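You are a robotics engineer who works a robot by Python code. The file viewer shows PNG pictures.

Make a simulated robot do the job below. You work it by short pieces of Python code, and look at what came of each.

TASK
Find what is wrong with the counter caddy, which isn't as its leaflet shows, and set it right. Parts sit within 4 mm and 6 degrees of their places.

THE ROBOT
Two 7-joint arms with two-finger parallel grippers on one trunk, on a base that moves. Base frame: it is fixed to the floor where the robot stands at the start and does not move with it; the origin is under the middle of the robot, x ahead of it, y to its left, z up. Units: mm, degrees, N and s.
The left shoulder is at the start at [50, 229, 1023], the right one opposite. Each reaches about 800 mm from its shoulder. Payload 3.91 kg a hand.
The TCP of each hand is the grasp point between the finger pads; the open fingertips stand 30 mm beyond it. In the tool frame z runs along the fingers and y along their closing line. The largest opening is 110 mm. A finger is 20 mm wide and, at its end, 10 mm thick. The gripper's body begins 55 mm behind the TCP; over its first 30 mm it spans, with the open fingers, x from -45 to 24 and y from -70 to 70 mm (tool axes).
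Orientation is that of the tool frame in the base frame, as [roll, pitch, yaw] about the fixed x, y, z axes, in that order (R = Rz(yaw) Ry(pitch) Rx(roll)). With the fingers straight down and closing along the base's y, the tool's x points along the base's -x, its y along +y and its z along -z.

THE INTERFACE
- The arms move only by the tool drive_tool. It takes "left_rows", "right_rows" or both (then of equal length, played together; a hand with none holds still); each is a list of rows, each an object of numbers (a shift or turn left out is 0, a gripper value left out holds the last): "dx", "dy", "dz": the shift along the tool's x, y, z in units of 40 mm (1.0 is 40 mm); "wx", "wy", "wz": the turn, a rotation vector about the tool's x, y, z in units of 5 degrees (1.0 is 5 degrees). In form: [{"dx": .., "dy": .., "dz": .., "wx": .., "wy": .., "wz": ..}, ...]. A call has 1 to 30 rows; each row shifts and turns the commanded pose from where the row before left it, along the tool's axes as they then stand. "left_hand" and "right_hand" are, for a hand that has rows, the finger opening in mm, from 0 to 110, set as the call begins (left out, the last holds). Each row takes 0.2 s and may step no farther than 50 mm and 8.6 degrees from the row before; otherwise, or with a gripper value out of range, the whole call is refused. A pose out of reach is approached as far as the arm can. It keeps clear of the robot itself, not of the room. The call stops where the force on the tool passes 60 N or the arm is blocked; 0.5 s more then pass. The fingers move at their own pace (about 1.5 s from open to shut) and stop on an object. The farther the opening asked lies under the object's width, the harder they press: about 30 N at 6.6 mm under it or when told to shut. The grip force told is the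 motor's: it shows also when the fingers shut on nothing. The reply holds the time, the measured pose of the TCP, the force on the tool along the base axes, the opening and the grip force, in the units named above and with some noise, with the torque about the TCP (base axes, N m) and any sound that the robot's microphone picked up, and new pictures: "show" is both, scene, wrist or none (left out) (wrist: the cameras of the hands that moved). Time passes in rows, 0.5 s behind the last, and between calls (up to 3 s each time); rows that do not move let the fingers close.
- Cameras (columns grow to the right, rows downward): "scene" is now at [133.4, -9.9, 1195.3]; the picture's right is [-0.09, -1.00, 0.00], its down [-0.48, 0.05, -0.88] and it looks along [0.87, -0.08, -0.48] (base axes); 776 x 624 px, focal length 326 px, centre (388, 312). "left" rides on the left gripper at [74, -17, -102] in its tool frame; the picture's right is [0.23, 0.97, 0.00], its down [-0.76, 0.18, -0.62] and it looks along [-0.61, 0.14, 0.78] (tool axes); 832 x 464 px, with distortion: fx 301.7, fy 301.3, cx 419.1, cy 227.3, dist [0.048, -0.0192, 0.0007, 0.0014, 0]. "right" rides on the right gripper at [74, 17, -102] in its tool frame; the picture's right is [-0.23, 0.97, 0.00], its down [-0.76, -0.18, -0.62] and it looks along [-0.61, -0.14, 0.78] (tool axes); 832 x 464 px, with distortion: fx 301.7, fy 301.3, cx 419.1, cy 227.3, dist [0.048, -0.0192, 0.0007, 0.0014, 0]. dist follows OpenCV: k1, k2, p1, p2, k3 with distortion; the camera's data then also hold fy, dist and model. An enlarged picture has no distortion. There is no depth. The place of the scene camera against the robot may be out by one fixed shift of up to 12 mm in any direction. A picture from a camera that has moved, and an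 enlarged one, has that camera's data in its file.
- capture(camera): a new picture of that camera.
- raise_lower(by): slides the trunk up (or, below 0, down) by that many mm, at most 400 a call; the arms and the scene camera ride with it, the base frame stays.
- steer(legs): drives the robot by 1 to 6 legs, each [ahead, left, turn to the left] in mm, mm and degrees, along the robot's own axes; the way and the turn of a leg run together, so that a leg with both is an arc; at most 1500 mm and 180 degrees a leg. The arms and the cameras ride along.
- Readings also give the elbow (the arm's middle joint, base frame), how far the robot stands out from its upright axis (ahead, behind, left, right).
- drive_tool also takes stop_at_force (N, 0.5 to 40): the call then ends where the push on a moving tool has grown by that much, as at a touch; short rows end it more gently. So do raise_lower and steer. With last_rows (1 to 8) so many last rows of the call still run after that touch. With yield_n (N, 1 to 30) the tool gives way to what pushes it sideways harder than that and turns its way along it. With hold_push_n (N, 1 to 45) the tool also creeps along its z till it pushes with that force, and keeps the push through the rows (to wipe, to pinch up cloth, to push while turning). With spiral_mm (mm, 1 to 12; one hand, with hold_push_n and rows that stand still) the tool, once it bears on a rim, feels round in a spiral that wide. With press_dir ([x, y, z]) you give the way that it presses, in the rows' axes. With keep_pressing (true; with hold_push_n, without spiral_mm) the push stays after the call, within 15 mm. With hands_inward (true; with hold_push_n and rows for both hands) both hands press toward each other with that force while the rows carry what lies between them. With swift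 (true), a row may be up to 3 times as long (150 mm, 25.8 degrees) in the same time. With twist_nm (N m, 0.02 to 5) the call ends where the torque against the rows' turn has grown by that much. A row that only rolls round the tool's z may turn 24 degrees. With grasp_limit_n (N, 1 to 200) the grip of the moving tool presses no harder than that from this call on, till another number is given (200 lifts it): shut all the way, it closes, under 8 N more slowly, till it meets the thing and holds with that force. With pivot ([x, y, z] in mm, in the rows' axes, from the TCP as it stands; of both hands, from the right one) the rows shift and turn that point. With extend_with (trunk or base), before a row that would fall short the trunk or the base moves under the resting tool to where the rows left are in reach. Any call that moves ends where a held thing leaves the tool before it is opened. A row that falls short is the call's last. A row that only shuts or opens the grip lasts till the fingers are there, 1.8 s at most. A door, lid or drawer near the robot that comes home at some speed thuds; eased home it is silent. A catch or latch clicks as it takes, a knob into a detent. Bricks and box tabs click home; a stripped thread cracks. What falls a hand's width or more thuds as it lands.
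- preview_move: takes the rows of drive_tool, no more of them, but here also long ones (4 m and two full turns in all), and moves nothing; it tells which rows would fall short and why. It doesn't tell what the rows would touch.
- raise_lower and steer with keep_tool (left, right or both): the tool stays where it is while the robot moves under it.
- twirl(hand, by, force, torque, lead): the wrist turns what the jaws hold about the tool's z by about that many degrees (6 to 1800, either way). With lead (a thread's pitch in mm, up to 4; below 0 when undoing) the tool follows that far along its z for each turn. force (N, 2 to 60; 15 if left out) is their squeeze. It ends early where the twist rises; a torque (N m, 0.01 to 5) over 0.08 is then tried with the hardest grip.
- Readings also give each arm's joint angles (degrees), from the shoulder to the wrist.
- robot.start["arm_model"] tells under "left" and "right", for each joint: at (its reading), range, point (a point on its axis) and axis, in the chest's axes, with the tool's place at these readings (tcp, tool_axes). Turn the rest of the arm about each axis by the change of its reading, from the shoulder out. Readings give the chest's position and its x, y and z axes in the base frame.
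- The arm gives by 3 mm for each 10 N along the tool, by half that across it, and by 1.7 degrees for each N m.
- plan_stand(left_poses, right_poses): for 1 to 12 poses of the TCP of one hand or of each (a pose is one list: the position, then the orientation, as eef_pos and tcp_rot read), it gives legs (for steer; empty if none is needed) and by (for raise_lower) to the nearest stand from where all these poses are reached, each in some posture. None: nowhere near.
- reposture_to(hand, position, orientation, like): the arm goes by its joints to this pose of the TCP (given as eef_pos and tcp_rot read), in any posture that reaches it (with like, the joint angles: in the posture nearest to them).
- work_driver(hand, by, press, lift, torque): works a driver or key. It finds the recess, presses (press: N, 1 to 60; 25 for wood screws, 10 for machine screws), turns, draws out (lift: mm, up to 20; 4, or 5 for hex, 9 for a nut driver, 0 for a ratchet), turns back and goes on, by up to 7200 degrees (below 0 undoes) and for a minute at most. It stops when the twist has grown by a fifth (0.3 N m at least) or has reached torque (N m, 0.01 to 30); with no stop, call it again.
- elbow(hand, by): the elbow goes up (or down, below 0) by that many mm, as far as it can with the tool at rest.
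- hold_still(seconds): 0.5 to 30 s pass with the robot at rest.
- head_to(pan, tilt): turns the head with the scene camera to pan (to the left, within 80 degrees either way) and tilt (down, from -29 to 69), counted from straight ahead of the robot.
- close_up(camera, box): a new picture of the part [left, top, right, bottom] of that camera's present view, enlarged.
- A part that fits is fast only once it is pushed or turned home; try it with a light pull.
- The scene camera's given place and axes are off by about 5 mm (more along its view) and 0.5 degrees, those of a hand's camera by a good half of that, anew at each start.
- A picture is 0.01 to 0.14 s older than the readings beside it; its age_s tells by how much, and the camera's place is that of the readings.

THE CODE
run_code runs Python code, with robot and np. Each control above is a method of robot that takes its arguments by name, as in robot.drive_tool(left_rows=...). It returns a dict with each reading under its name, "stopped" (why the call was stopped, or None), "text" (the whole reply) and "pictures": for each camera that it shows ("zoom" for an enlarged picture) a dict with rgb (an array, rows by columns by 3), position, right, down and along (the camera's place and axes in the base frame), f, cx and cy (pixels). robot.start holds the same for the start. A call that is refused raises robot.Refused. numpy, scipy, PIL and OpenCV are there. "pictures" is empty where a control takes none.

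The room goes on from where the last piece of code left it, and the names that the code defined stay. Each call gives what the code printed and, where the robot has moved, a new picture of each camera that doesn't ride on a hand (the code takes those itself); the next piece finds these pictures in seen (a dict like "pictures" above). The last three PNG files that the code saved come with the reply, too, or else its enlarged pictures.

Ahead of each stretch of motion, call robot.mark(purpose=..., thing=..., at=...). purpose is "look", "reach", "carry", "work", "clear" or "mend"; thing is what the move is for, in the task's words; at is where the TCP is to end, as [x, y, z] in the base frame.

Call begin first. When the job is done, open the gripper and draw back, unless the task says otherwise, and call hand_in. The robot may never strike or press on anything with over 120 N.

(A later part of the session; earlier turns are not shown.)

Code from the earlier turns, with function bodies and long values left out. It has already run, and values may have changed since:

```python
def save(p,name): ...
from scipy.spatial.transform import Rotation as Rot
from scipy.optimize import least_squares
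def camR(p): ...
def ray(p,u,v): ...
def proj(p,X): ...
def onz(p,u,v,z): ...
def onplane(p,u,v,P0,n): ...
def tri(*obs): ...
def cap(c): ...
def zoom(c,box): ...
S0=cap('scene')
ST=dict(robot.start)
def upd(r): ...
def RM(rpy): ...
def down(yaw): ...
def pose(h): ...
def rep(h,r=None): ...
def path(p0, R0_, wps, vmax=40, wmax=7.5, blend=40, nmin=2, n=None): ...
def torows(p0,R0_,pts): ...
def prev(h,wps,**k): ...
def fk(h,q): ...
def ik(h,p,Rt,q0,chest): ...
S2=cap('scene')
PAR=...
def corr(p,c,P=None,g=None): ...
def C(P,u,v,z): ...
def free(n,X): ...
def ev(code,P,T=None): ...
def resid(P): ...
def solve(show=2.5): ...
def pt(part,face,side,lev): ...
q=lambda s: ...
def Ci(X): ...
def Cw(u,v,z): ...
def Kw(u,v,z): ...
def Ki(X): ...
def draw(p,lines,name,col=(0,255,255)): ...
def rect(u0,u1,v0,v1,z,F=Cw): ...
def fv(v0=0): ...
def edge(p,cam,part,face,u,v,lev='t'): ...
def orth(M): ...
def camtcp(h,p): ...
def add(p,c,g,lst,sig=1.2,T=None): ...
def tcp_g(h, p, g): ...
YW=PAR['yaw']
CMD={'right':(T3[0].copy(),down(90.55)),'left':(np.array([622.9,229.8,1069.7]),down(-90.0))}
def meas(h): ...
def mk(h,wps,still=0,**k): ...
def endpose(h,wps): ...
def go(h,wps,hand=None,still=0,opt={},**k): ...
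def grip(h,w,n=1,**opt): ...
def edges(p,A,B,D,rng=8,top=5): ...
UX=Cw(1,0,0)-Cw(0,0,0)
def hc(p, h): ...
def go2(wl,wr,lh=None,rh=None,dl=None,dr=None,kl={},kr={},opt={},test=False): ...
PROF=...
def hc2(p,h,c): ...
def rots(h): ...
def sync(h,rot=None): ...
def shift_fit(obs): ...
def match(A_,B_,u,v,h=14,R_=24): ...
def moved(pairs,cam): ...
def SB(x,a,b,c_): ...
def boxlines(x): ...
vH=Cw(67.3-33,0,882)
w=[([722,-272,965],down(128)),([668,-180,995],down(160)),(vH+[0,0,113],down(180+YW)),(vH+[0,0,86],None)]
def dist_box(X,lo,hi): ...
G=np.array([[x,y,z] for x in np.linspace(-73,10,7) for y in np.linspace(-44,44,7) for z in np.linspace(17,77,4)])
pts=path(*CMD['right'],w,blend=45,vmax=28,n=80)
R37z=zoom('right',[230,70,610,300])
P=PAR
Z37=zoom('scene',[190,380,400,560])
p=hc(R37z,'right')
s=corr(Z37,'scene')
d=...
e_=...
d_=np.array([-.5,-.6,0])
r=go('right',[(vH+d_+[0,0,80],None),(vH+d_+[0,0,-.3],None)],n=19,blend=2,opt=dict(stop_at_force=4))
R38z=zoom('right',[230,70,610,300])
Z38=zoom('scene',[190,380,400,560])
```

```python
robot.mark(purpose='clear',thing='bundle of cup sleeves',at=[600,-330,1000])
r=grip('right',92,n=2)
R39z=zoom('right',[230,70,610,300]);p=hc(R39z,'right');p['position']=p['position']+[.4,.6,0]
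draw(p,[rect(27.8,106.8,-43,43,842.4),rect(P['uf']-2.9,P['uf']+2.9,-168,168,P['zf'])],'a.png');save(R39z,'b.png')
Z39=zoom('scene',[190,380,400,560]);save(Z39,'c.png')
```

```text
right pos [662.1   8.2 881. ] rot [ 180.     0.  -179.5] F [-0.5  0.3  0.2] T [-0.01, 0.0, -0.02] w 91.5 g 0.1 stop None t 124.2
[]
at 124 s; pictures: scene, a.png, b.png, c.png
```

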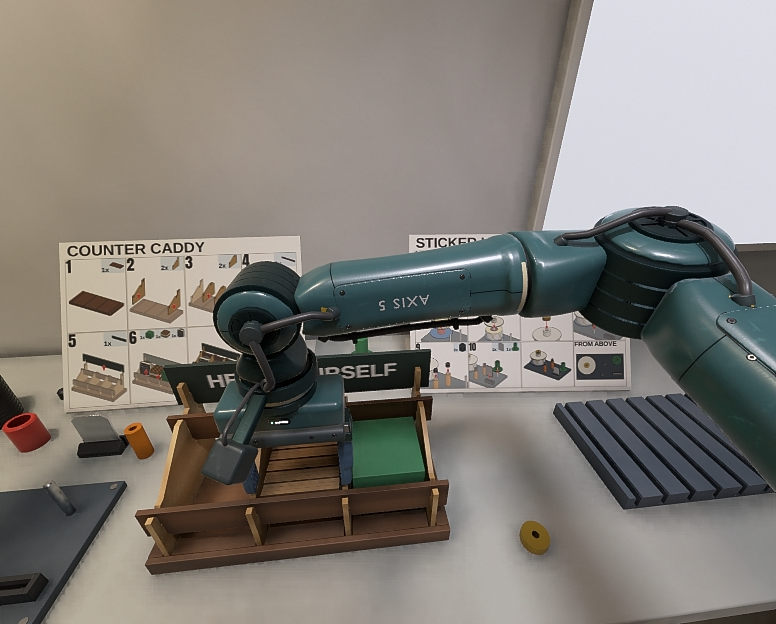

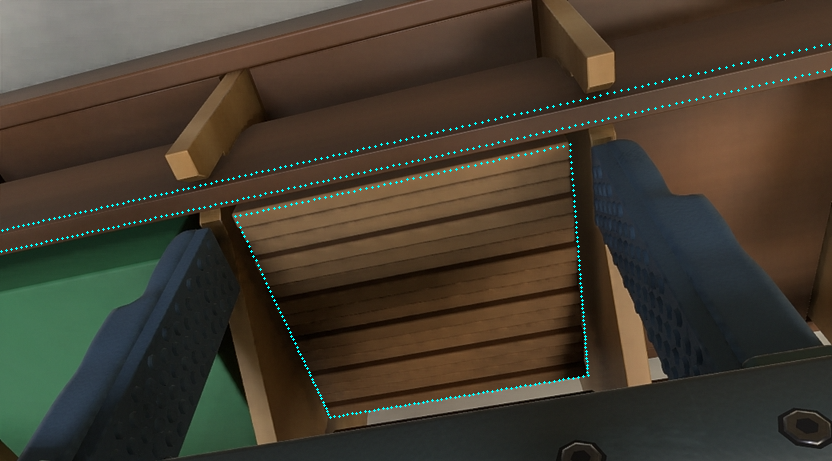

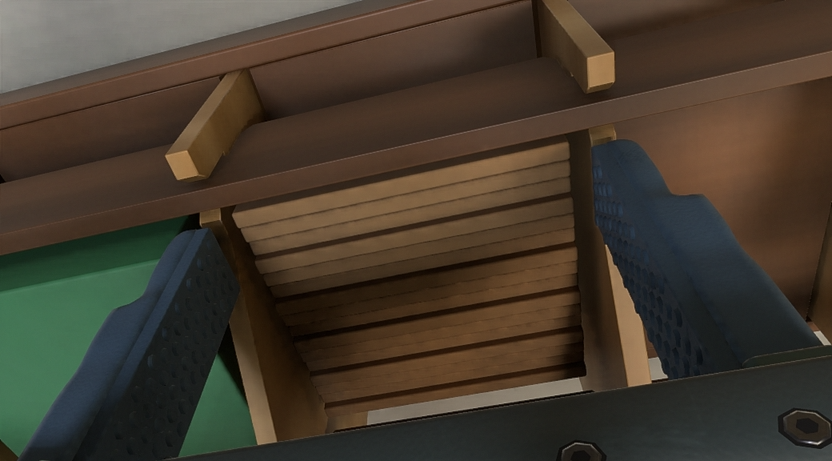

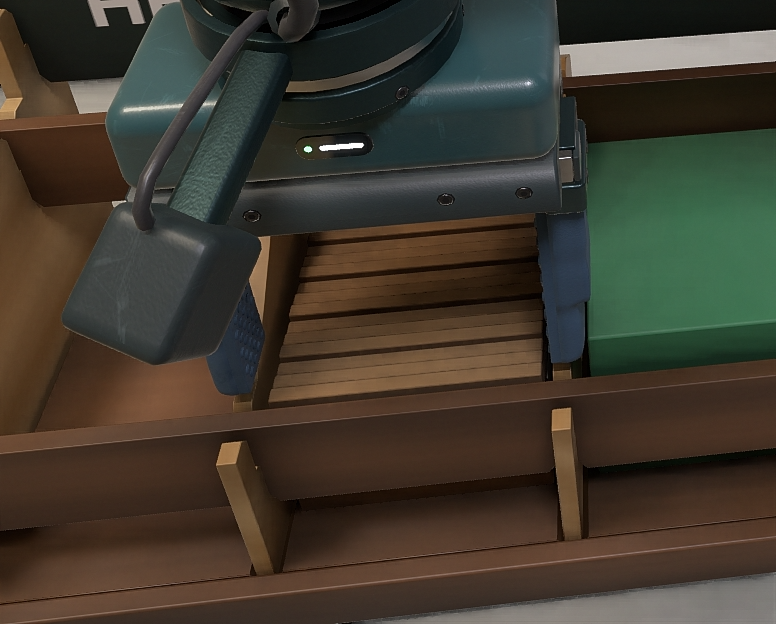

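```python
print('table leg foot',onz(corr(S0,'scene'),112,620,0))
for pp in([883,571,850,180,0,-105],[883,571,1000,180,0,-105],[695,108,1000,180,0,180.5],[695,108,900,180,0,180.5]):
    print(*ik('left',np.array(pp[:3]),RM(pp[3:]),np.array(ST['left_joint angles']),np.array([316,150,1022])))
p0=CMD['right'][0].copy()
w=[(p0+[-3,0,125],None),([595,-350,1015],None)]
r=prev('right',w,blend=60)
if 'every row is in reach' in r['text']:
    r=go('right',w,blend=60)
    Z40=zoom('scene',[130,335,470,600]);save(Z40,'a.png')
    robot.mark(purpose='reach',thing='stack of cup lids',at=[883,571,853])
    r=upd(robot.steer(legs=[[25,210,0]]));print(r['text'])
    for h in('left','right'):sync(h,rot=CMD[h][1]);rots(h)
    Z41=zoom('scene',[30,350,170,462]);save(Z41,'b.png')
    L41=cap('left');save(L41,'c.png')
```

```text
table leg foot [589.97 722.5    0.  ]
[ 96.39  48.89 -98.6   58.51 -84.45  88.98 -95.75] 0.0019709594772738775 [ 583.67  599.52 1043.36]
[ 110.65   42.13  -96.45   46.36  -84.05  105.92 -100.81] 0.0037555200585457416 [ 594.38  572.17 1105.64]
[111.76   7.79 -83.89  90.44 -68.14  98.39 -94.06] 0.0011618128800757522 [ 652.94  401.3  1138.77]
[101.18   8.96 -89.48  97.7  -78.76  90.75 -90.64] 0.0010554032162512115 [ 669.39  407.5  1082.1 ]
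every row is in reach
right pos [ 595.5 -350.6 1015.3] rot [ 179.9    0.  -179.5] F [0.3 0.2 0.1] T [0.01, 0.01, -0.01] w 91.5 g 0.0 stop None t 127.7
  cmd [ 595. -350. 1015.] meas-cmd [ 0.94 -0.45  0.51] []
time: 130.3
left_eef_pos: [741.4, 626.8, 1000.5]
left_tcp_rot: [-179.9, -0.1, -105.4]
left_contact_force: [0.1, 0.3, -0.1]
left_ft_torque: [0.03, 0.02, 0.0]
left_width: 26.0
left_gripper_force: 0.0
left_joint angles: [118.7, 73.0, -96.0, 84.5, -83.4, 112.1, -92.9]
left_elbow: [466.2, 667.7, 1073.8]
right_eef_pos: [621.8, -140.7, 1015.4]
right_tcp_rot: [180.0, 0.0, -179.5]
right_contact_force: [-0.3, -0.3, 0.0]
right_ft_torque: [0.0, -0.01, 0.01]
right_width: 91.5
right_gripper_force: 0.1
right_joint angles: [114.0, 71.5, -77.1, 124.8, -61.5, 113.7, -120.3]
right_elbow: [472.3, -366.5, 1072.5]
trunk travel left (down, up): [-244.0, 259.0]
robot x, y, heading: [317.1, 150.8, -0.4]
stands out: [483.0, 295.0, 575.0, 581.0]
chest position: [316.7, 150.8, 1024.9]
chest axes: [[1.0, -0.0027, 0.0001], [0.0027, 1.0, -0.0001], [-0.0001, 0.0001, 1.0]]
head pan, tilt: [-5.4, 28.7]
rot read [-179.9, -0.1, -105.4] cam [-179.98   -0.03 -105.44] fk [-179.96   -0.1  -105.42] cmd [-180.    0. -105.]
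rot read [180.0, 0.0, -179.5] cam [-179.99    0.04 -179.54] fk [ 179.98    0.03 -179.55] cmd [ 180.      0.   -179.44]
at 130 s; pictures: scene, a.png, b.png, c.png
```

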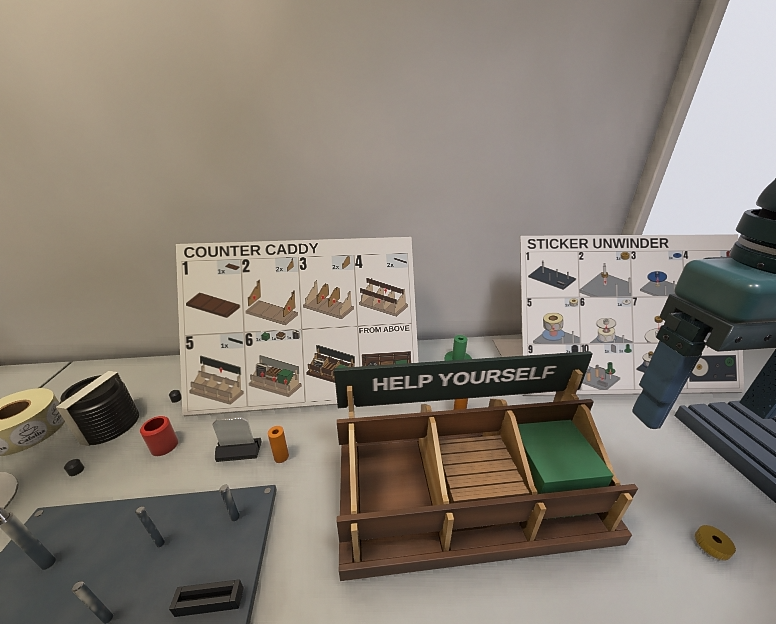

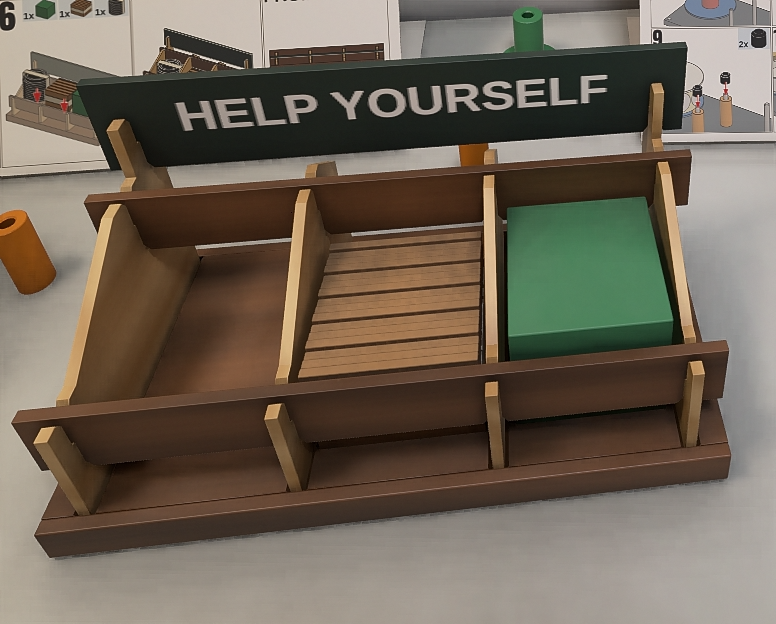

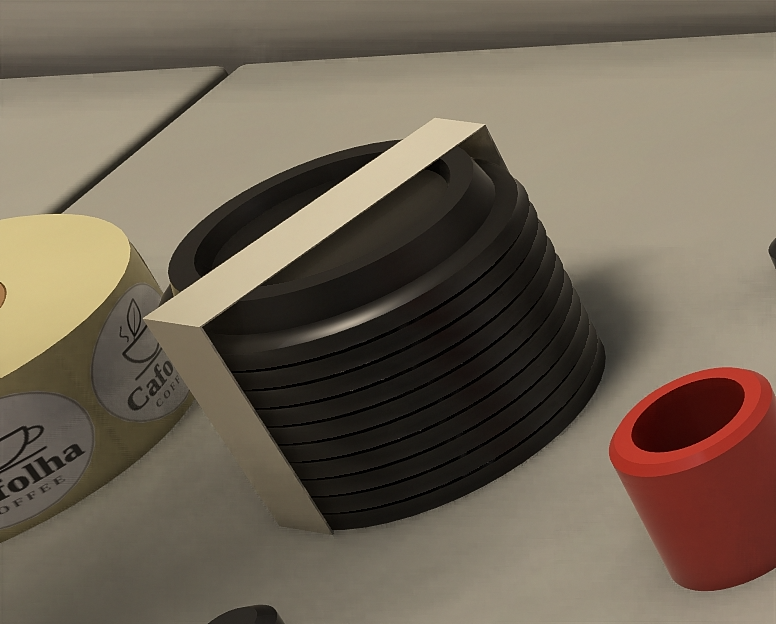

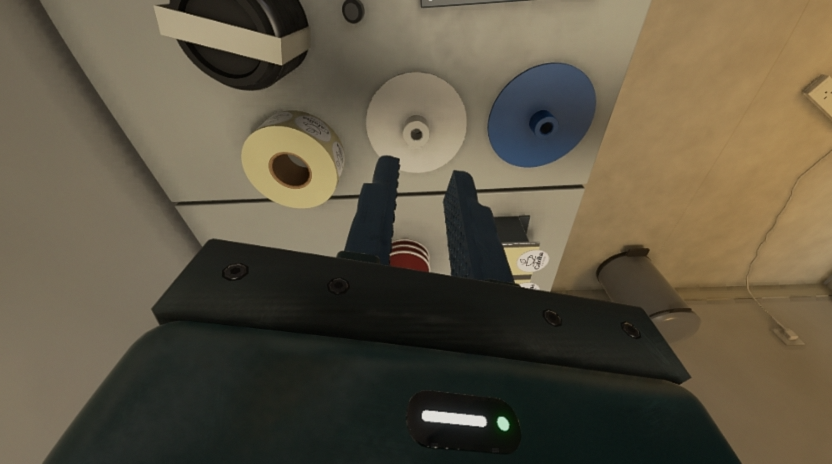

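```python
s=corr(Z41,'scene');L41z=zoom('left',[140,0,340,111]);l=hc(L41z,'left');save(L41z,'a.png');l0=hc(L41,'left')
def LB(x,a,b,c_): return np.array([x[0],x[1],760.4+c_*x[5]])+Rot.from_euler('z',x[2],degrees=True).apply([a*x[3]/2,b*x[4]/2,0])
lo=[(s,-1,1,1,142,319),(s,-1,-1,1,202,327),(s,1,1,1,436,117),(s,1,-1,1,486,125),(s,-1,1,0,280,525),(s,-1,-1,0,332,533)]
s_=least_squares(lambda x:np.concatenate([(proj(p,LB(x,a,b,c_))[0]-[u,v]) for p,a,b,c_,u,v in lo]),[883,571,-15,85,16,80]);LD=s_.x;print(LD,s_.fun)
print(proj(l0,[LB(LD,a,b,1) for a in(-1,1) for b in(-1,1)]))
def circ(c_,r_,z): return [[c_[0]+r_*np.cos(a),c_[1]+r_*np.sin(a),z] for a in np.linspace(0,2*np.pi,60)]
z=dict(s);z['rgb']=(255*(s['rgb']/255.)**.5).astype(np.uint8)
draw(z,[circ(LD,42,760.4),circ(LD,42,760.4+70),circ(LD,34,760.4+79.5)],'b.png')
S41=cap('scene');s1=corr(S41,'scene')
print('leaflet top left',tri((s1,176,244),(corr(S2,'scene'),59,242),(corr(S0,'scene'),174.5,208.5)))
Z41c=zoom('scene',[320,345,650,610]);p=corr(Z41c,'scene');P=PAR
draw(p,[rect(P['uf']-2.9,P['uf']+2.9,-167.6,167.6,P['zf']),rect(P['us']-2.9,P['us']+2.9,-167.6,167.6,P['zs']),[Cw(0,-169.4,782.4),Cw(0,169.4,782.4)]],'c.png')
```

```text
[886.34 573.32 -15.36  84.94  18.14  79.76] [ 1.45 -0.28 -1.26  0.33 -0.59  0.69  0.49 -0.84 -0.94 -0.49  0.83  0.57]
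[[280.61  33.41]
 [282.11  60.63]
 [153.18   0.13]
 [160.58  30.08]]
leaflet top left (array([1040.88,  456.95, 1023.59]), [0.6, 0.1, 0.6])
at 130 s; pictures: a.png, b.png, c.png
```

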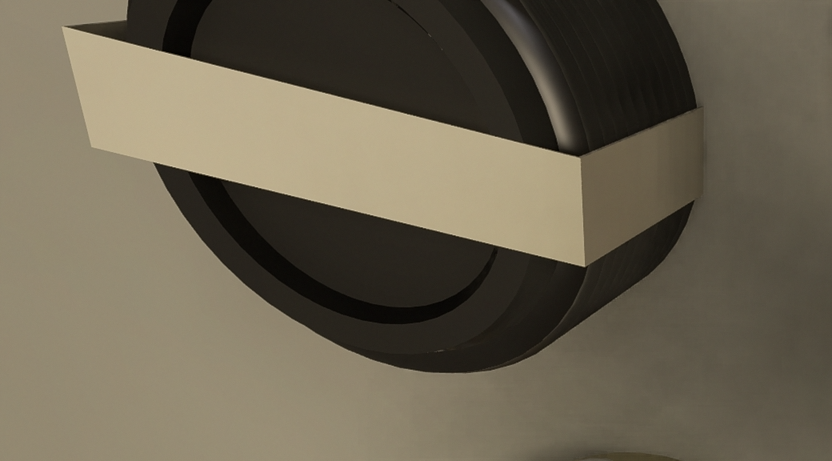

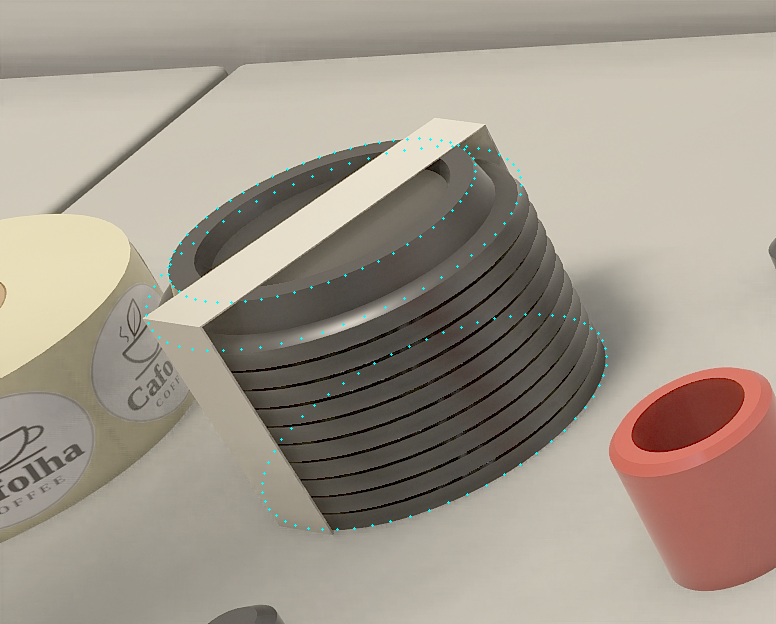

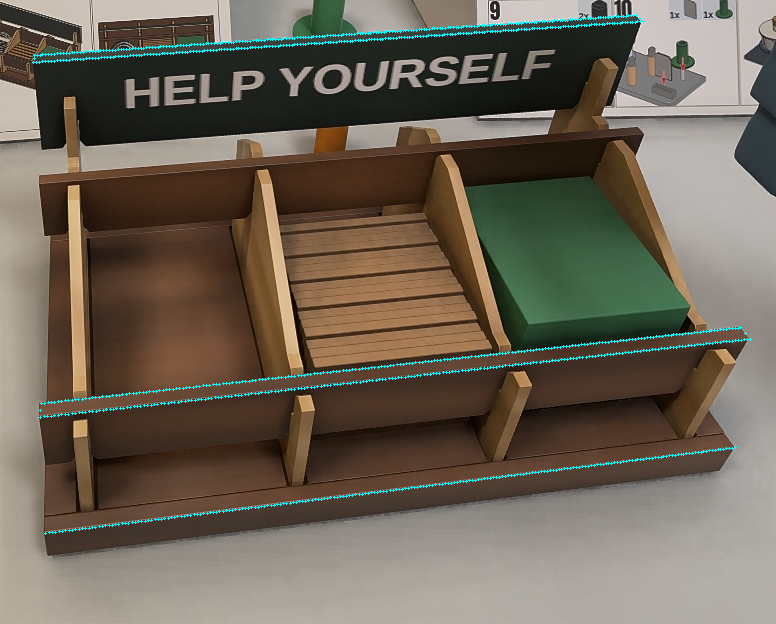

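```python
CMD['left']=(CMD['left'][0],down(-105.15))
yL=LD[2]-90;xL=np.array([np.cos(np.radians(yL)),np.sin(np.radians(yL)),0])
gL=np.array([LD[0],LD[1],760.4+63+30])+2.5*xL
w=[(gL+[0,0,100],down(yL)),(gL+[0,0,35],None)]
r=prev('left',w,blend=45,vmax=28)
if 'every row is in reach' in r['text']: r=go('left',w,hand=104,blend=45,vmax=28)
rots('left')
L42z=zoom('left',[230,60,610,290]);p=hc(L42z,'left');C42=CMD['left']
draw(p,[[LB(LD,a,b,1) for a,b in[(-1,-1),(-1,1),(1,1),(1,-1),(-1,-1)]],circ(LD,42,760.4)],'a.png');save(L42z,'b.png')
print(proj(p,[LB(LD,a,b,1) for a in(-1,1) for b in(-1,1)]))
Z42=zoom('scene',[0,320,180,465]);save(Z42,'c.png')
```

```text
every row is in reach
left pos [887.8 570.2 888.1] rot [ 180.    -0.2 -105.4] F [ 0.1 -0.1 -0.3] T [-0.01, 0.01, 0.02] w 104.4 g 0.2 stop None t 132.8
  cmd [885.68 570.91 888.4 ] meas-cmd [ 0.95  0.02 -0.91] []
rot read [180.0, -0.2, -105.4] cam [ 179.88   -0.2  -105.36] fk [ 179.89   -0.21 -105.37] cmd [ 180.      0.   -105.36]
[[573.97 217.09]
 [550.7  270.45]
 [268.98 151.33]
 [263.77 212.75]]
at 133 s; pictures: scene, a.png, b.png, c.png
```

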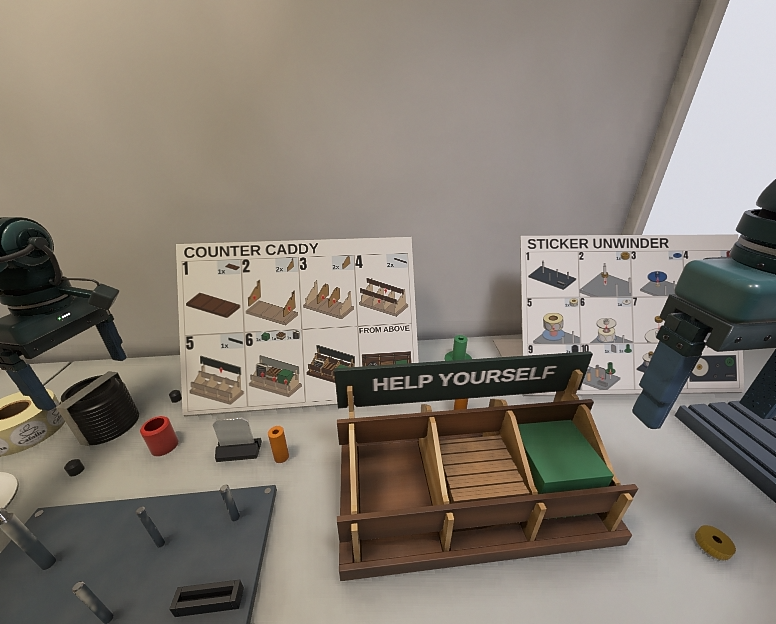

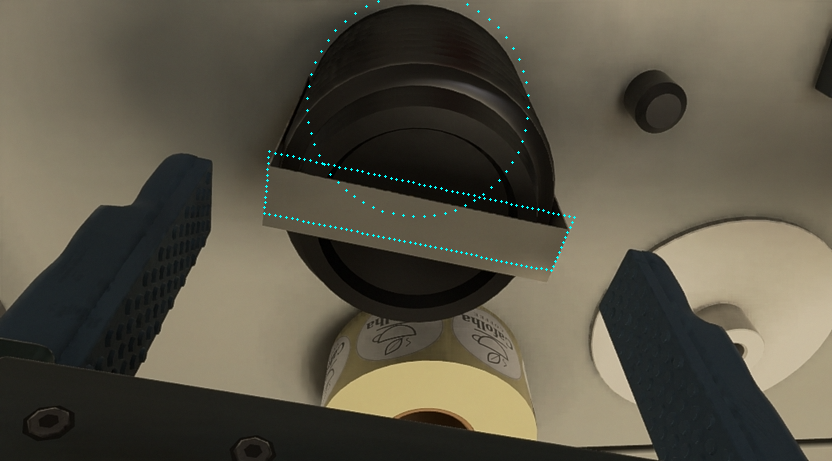

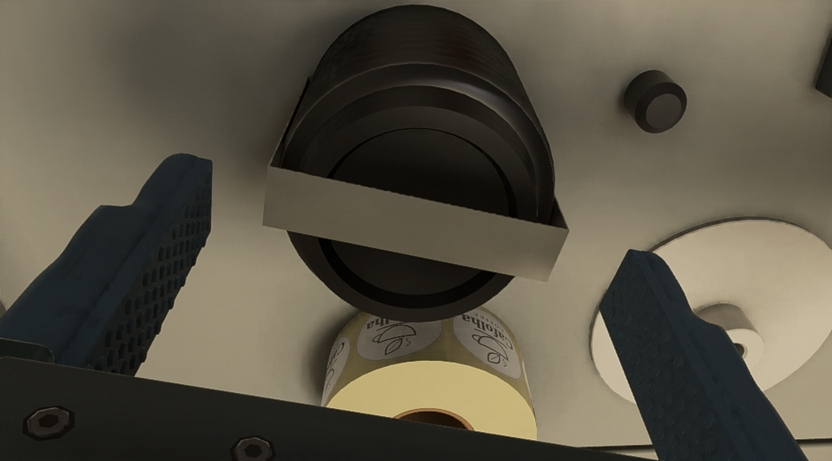

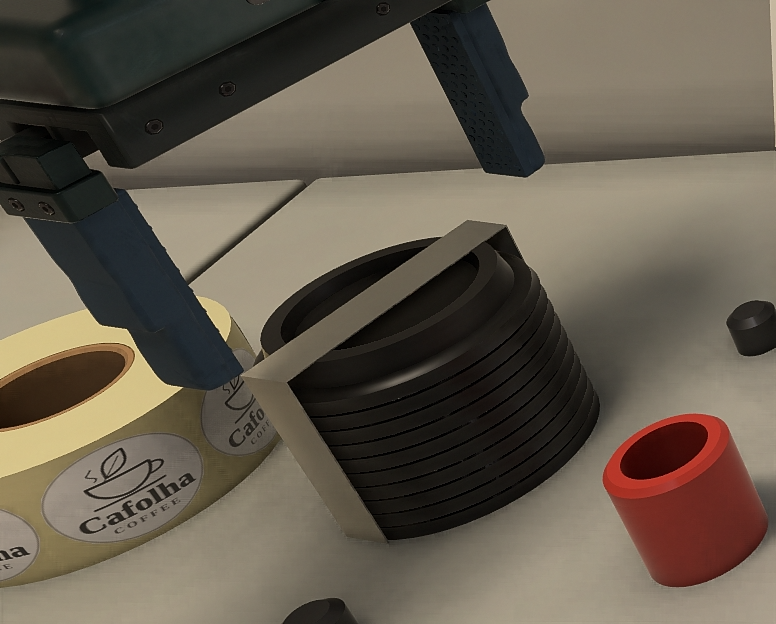

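```python
bo=[(-1,-1,569,230),(-1,1,547,282),(1,-1,267,166),(1,1,262,225)]
d,e_=shift_fit([(p,LB(LD,a,b,1),u,v) for a,b,u,v in bo]);print(d,e_)
t=[onz(p,u,v,840.2) for a,b,u,v in bo];print(t,np.mean(t,0),np.linalg.norm(t[0]-t[2]),np.degrees(np.arctan2(*(t[2]+t[3]-t[0]-t[1])[[1,0]])))
print('bottom',onz(p,415,4,760.4)-42*xL)
s=corr(Z42,'scene');T=(CMD['left'][0],pose('left')[1])
print(proj(s,[T[0]+T[1].apply([x,y,30]) for x in(9.5,-9.5) for y in(-52.2,52.2)]))
print(shift_fit([(s,T[0]+T[1].apply([9.5,-52.2,30]),529,176),(s,T[0]+T[1].apply([-9.5,-52.2,30]),488,173),(s,T[0]+T[1].apply([9.5,52.2,30]),245,370),(s,T[0]+T[1].apply([22.33,45.54,-62.9]),154,127),(s,T[0]+T[1].apply([22.33,25,-62.9]),227,89)]))
print(proj(p,[CMD['left'][0]+camtcp('left',L42z)[1].apply([x,y,30]) for x in(9.5,-9.5) for y in(-52.2,52.2)]))
```

```text
[1.04 3.54 0.79] 0.5902477018106254
[array([843.92, 579.84, 840.2 ]), array([848.52, 597.39, 840.2 ]), array([926.17, 557.26, 840.2 ]), array([930.94, 574.56, 840.2 ])] [887.39 577.26 840.2 ] 85.29558337605485 -15.416720033553455
bottom [896.89 575.2  760.4 ]
[[517.47 173.03]
 [236.31 364.26]
 [475.91 168.14]
 [188.39 357.23]]
(array([-5.17, -7.65,  1.44]), np.float64(2.009886542259437))
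[[213.65 160.23]
 [629.13 248.21]
 [211.82 230.89]
 [598.83 306.61]]
at 133 s; pictures: none, as the robot has not moved
```

```python
gL=gL+[1.0,3.6,.6]
r=go('left',[(gL,None)],hand=98,vmax=15)
r=grip('left',0,n=4)
L43z=zoom('left',[230,60,610,290])
lH=Cw(67.4-2.5,99.6,899.5)
if 78<ST['left_width']<90:
    robot.mark(purpose='carry',thing='stack of cup lids, to the left compartment',at=lH.tolist())
    r=go('left',[(gL+[0,0,18],None)],n=5,still=2)
L44z=zoom('left',[230,60,610,290]);save(L43z,'a.png');save(L44z,'b.png')
Z44=zoom('scene',[0,320,180,465]);save(Z44,'c.png')
```

```text
left pos [886.  573.8 853.2] rot [ 180.    -0.2 -105.4] F [-0.5  0.3  0.2] T [0.0, -0.03, -0.03] w 98.4 g 0.0 stop None t 134.1
  cmd [886.68 574.51 854.  ] meas-cmd [ 0.1  -0.07 -0.09] []
left pos [885.9 573.8 853.3] rot [ 180.    -0.2 -105.4] F [ 0.6 -0.7  0.2] T [0.01, -0.01, 0.0] w 82.3 g 30.1 stop None t 135.5
[]
left pos [886.7 573.9 871.4] rot [ 180.    -0.2 -105.4] F [-0.9  0.3 -0.1] T [-0.03, 0.0, -0.02] w 82.3 g 30.0 stop None t 137.0
  cmd [886.68 574.51 872.  ] meas-cmd [-0.47 -0.04 -0.37] []
at 137 s; pictures: scene, a.png, b.png, c.png
```

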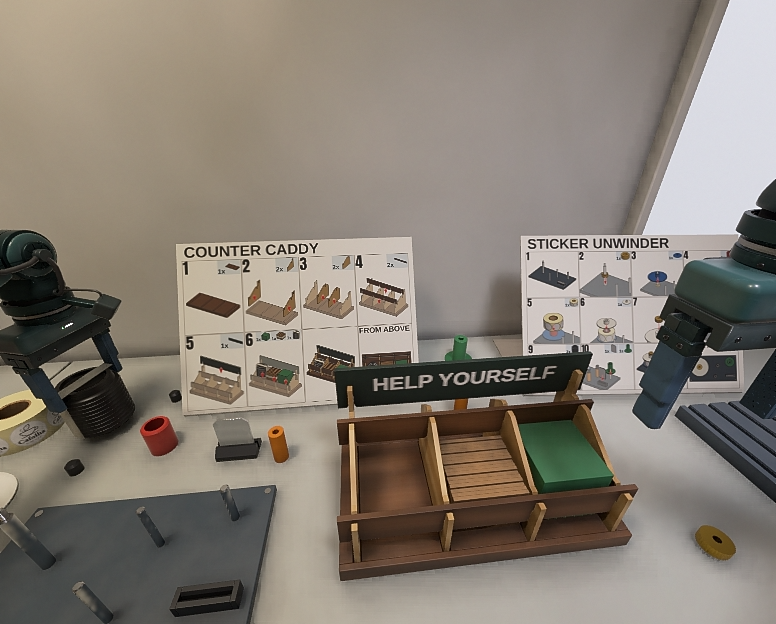

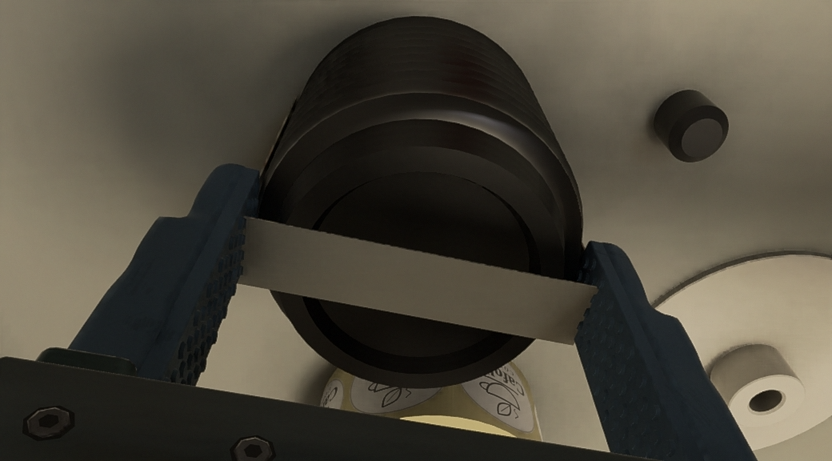

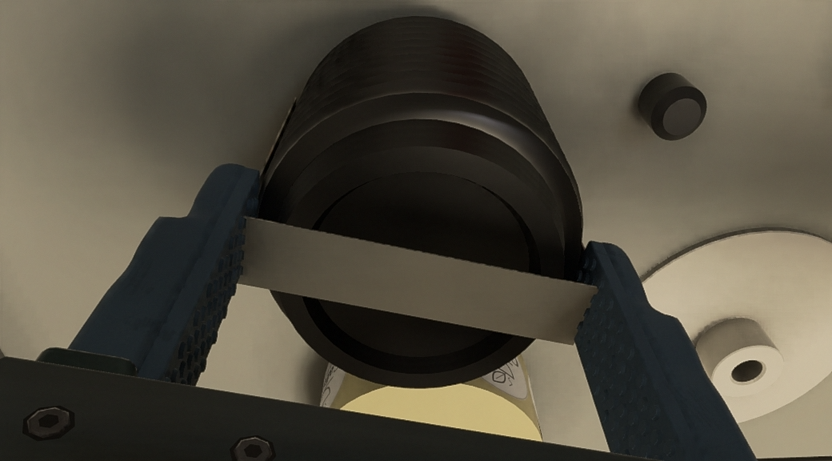

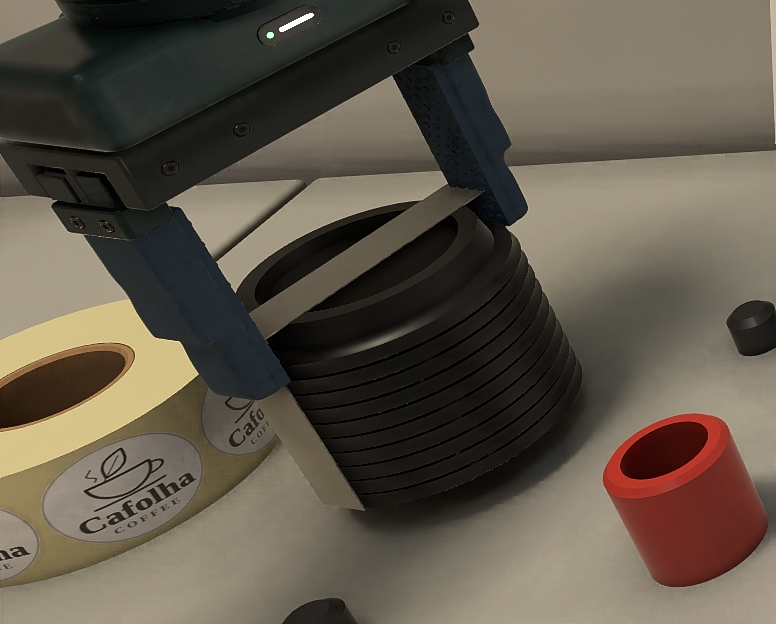

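```python
w=[([872,566,975],down(-110)),([705,300,1015],down(-162)),(lH+[0,0,115],down(-180+YW)),(lH+[0,0,85],None)]
G=np.array([[-2.5+r_*np.cos(a),r_*np.sin(a),z] for r_ in(0,43) for a in np.linspace(0,6.28,16) for z in np.linspace(13,93.3,4)])
pts=path(*CMD['left'],w,blend=45,vmax=28,n=80)
print('sign',min(dist_box(p+q_.apply(G),[131,-168,879],[157,168,941]) for p,q_ in pts),'frame',min(dist_box(p+q_.apply(G),[0,-168,760],[160,168,884]) for p,q_ in pts))
r=prev('left',w,blend=45,vmax=28)
if 'every row is in reach' in r['text']: r=go('left',w,blend=45,vmax=28)
L45z=zoom('left',[230,60,610,290]);L45=zoom('left',[190,0,650,290]);p=hc(L45,'left');P=PAR
draw(p,[rect(P['uf']-2.9,P['uf']+2.9,-167.6,167.6,P['zf']),rect(P['ub']-3.6,P['ub']+2.2,-167.6,167.6,P['zb'])]+[[Cw(6.8+a_,v_+sg,768.5+b_) for a_,b_ in PROF[7:11]] for sg in(-3,3) for v_ in(50,149.5)],'a.png');save(L45,'b.png')
Z45=zoom('scene',[300,370,520,560]);save(Z45,'c.png');rots('left')
print([match(L44z,L45z,u,v) for u,v in[(300,232),(540,275),(415,120)]])
```

```text
sign 15.251940945268544 frame 7.199999999999932
every row is in reach
left pos [690.4 107.  983.9] rot [-179.9    0.1 -179.6] F [-0.1 -0.3 -1. ] T [-0.03, 0.0, -0.01] w 82.3 g 29.8 stop None t 142.4
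  cmd [691.31 107.61 984.5 ] meas-cmd [-1.46 -0.27 -0.4 ] []
rot read [-179.9, 0.1, -179.6] cam [ 179.92    0.08 -179.46] fk [ 179.98    0.1  -179.43] cmd [ 180.      0.   -179.44]
[(np.float64(301.4375), np.float64(232.4375), np.float32(0.996047)), (np.float64(540.3125), np.float64(275.4375), np.float32(0.99353266)), (np.float64(390.6875), np.float64(117.3125), np.float32(0.7003805))]
at 142 s; pictures: scene, a.png, b.png, c.png
```

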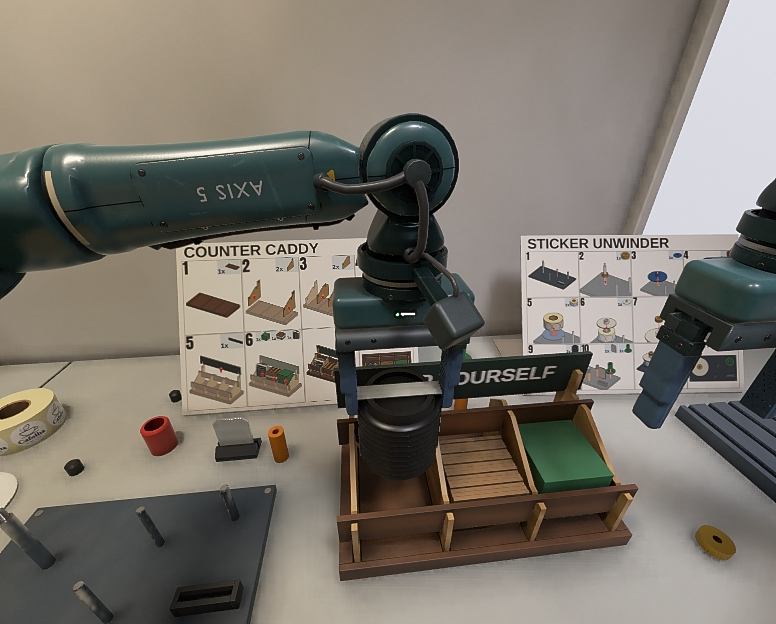

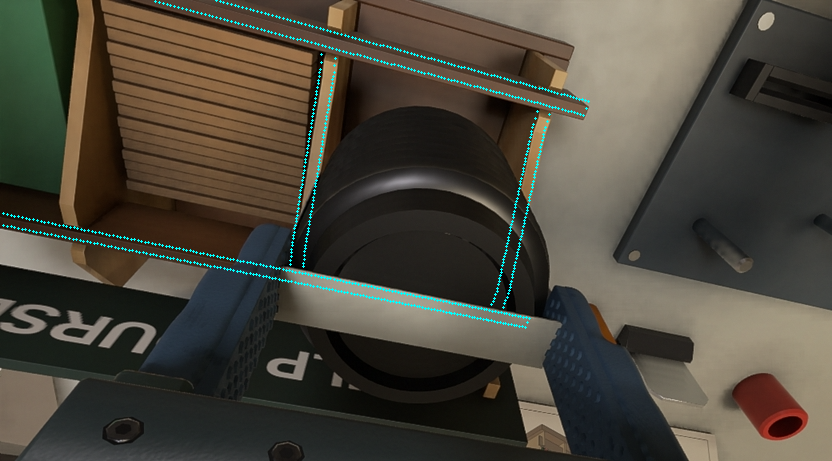

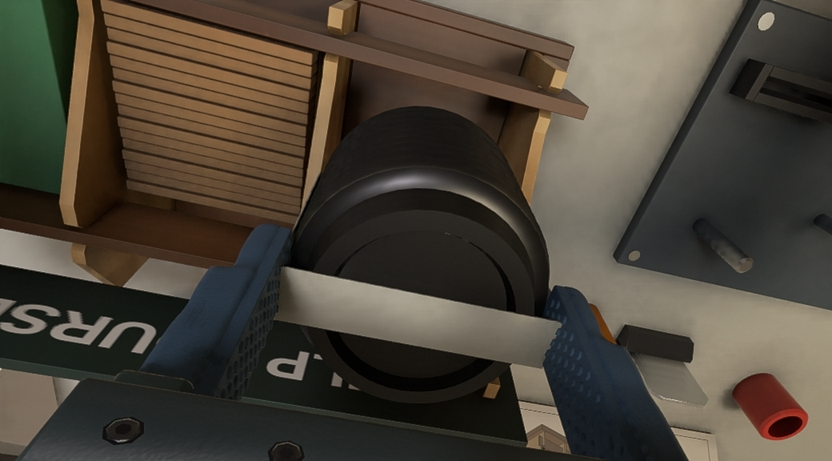

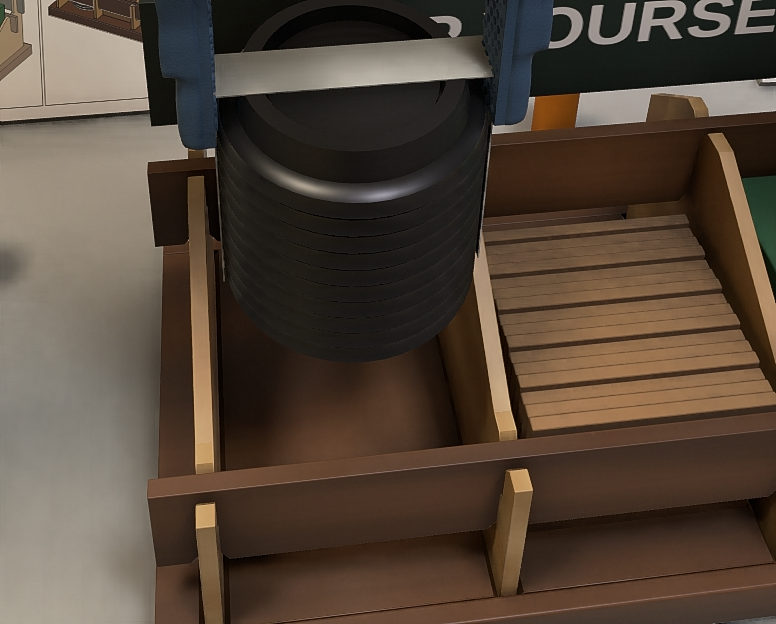

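```python
p=hc(L45,'left');s=corr(Z45,'scene')
d,e_=shift_fit([(p,Cw(22.9,167.6,843.5),583,120),(p,Cw(17.1,167.6,843.5),588,107),(p,Cw(0,169.4,782.4),575,47),(p,Cw(6.8,47,843.5),330,7),(p,Cw(6.8,53,843.5),345,10),(p,Cw(6.8,152.5,843.5),567,73),(p,Cw(31.8,47,843.5),323,69)]);print('hand: caddy shifted by',d,e_)
p['position']=p['position']-d
print('front rail',edges(p,Cw(20,70,843.5),Cw(20,130,843.5),UX,5,2),'back rail',edges(p,Cw(114.7,-35,883.8),Cw(114.7,0,883.8),UX,6,2))
d2,e2=shift_fit([(s,Cw(17.1,167.6,843.5),147,498),(s,Cw(22.9,167.6,843.5),148,481),(s,Cw(111.2,167.4,883.8),147,174),(s,Cw(6.8,47,843.5),533,491),(s,Cw(6.8,53,843.5),513,492)]);print('scene: caddy shifted by',d2,e2)
s['position']=s['position']-d2
for a,b in[((216,97),(561,322)),((492,78),(282,266)),((214,55),(541,366)),((483,35),(277,319))]:
    X,e_=tri((s,*a),(p,*b));print('band',Ci(X),e_)
for zz in(890,891.5):
    print('bottom front',Ci(onz(s,352,362,zz)),Ci(onz(p,432,107,zz)))
```

```text
hand: caddy shifted by [ 1.85  1.51 -1.69] 4.605835325960015
front rail [(-2.5, 1.25), (3.2, 1.59)] back rail [(-2.7, 1.23), (3.3, 0.94)]
scene: caddy shifted by [ 0.72  0.73 -0.81] 0.9978420265064187
band [ 57.97 139.73 970.24] [0.5, 0.5]
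band [ 60.43  56.26 966.59] [0.1, 0.1]
band [ 74.47 139.79 971.64] [0.4, 0.4]
band [ 76.51  55.89 969.9 ] [0.7, 0.7]
bottom front [ 24.7  102.62 890.  ] [ 25.26  93.84 890.  ]
bottom front [ 23.7  102.78 891.5 ] [ 24.98  93.73 891.5 ]
at 142 s; pictures: none, as the robot has not moved
```

```python
d_=np.array([.5,1.7,0])
r=go('left',[(lH+d_+[0,0,80],None),(lH+d_+[0,0,-2],None)],n=20,blend=2,opt=dict(stop_at_force=4))
L46=zoom('left',[190,0,650,290]);save(L46,'b.png')
Z46=zoom('scene',[300,370,520,560]);save(Z46,'c.png')
R46=cap('right');save(R46,'a.png')
print([match(L45,L46,u,v) for u,v in[(300,270),(540,318)]])
```

```text
STOPPED stopped in row 20 (left hand): the force on the tool changed by as much as was asked; the commanded pose now lies on the row's line, as far along as the tool got
left pos [690.5 108.5 899.9] rot [-179.9    0.  -179.6] F [ 0.5 -0.6 -0.7] T [-0.05, 0.02, 0.0] w 82.3 g 29.9 stop stopped in row 20 (left hand): the force on the tool changed by as much as was asked; the commanded pose now lies on the row's line, as far along as the tool got t 147.1
  cmd [690.65 108.87 900.33] meas-cmd [0. 0. 0.] []
[(np.float64(300.5625), np.float64(270.1875), np.float32(0.99987054)), (np.float64(539.9375), np.float64(317.9375), np.float32(0.99857414))]
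at 147 s; pictures: scene, b.png, c.png, a.png
```

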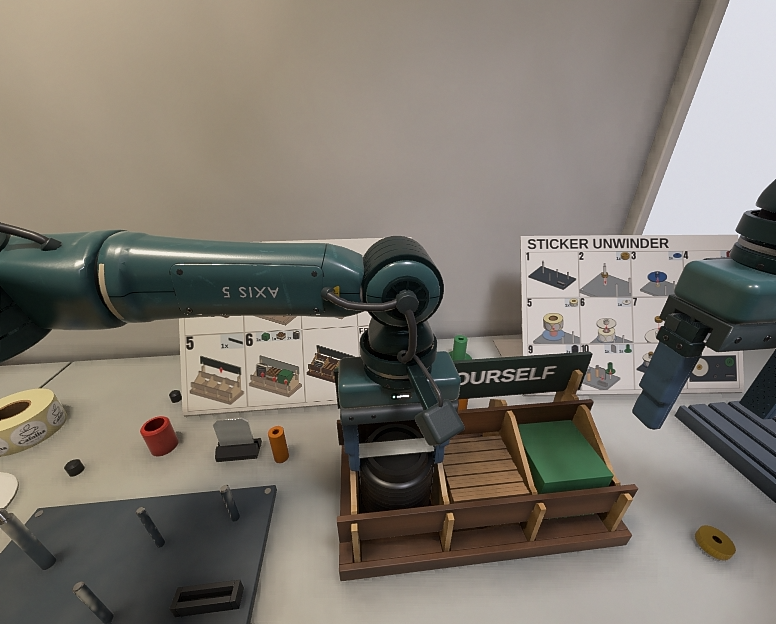

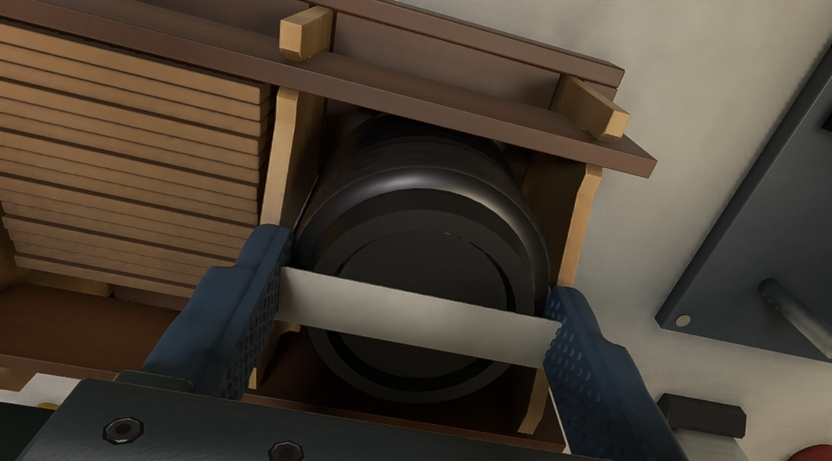

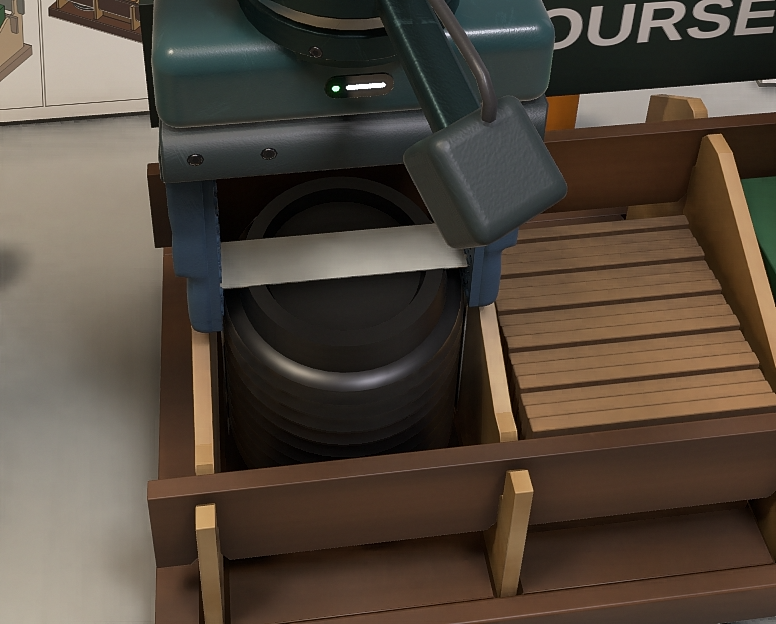

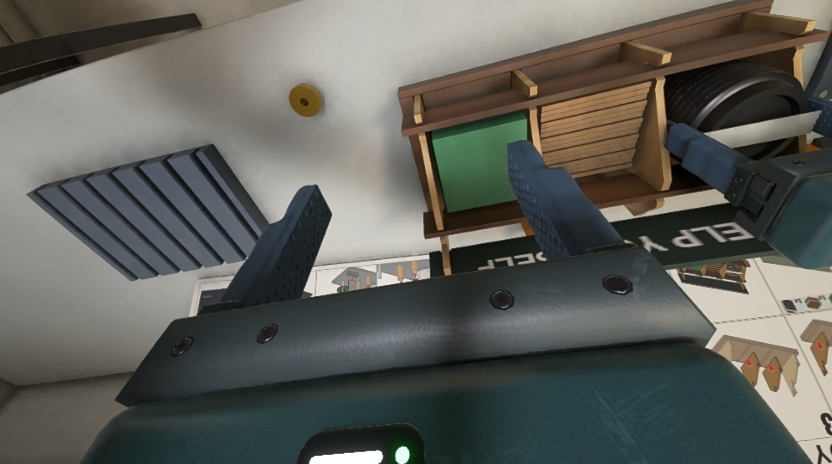

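```python
robot.mark(purpose='clear',thing='stack of cup lids',at=[640,420,1030])
r=grip('left',94,n=2)
L47=zoom('left',[190,0,650,290]);save(L47,'b.png')
Z47=zoom('scene',[300,370,520,560])
band=rect(67.4-9.1,67.4+9.1,99.7-42.5,99.7+42.5,862.2)
p=hc(L47,'left');d,e_=shift_fit([(p,Cw(22.9,167.6,843.5),649,178),(p,Cw(17.1,167.6,843.5),656,161),(p,Cw(0,169.4,782.4),625,70),(p,Cw(6.8,47,843.5),281,20),(p,Cw(6.8,53,843.5),303,26),(p,Cw(6.8,152.5,843.5),630,114)]);print(d,e_);p['position']=p['position']-d
draw(p,[band,circ(Cw(67.4,99.7,0),34,862),rect(27.8,106.8,-43,43,842.4),rect(P['uf']-2.9,P['uf']+2.9,-167.6,167.6,P['zf'])],'a.png')
s=corr(Z47,'scene');s['position']=s['position']-d2
draw(s,[band,circ(Cw(67.4,99.7,0),34,862),rect(27.8,106.8,-43,43,842.4)],'c.png')
```

```text
left pos [690.  109.2 899. ] rot [-179.9    0.1 -179.6] F [-1.   0.6  2. ] T [0.01, 0.0, 0.01] w 94.3 g 0.1 stop None t 148.0
[]
[ 0.77  0.69 -0.54] 1.1954727813308637
at 148 s; pictures: scene, b.png, a.png, c.png
```

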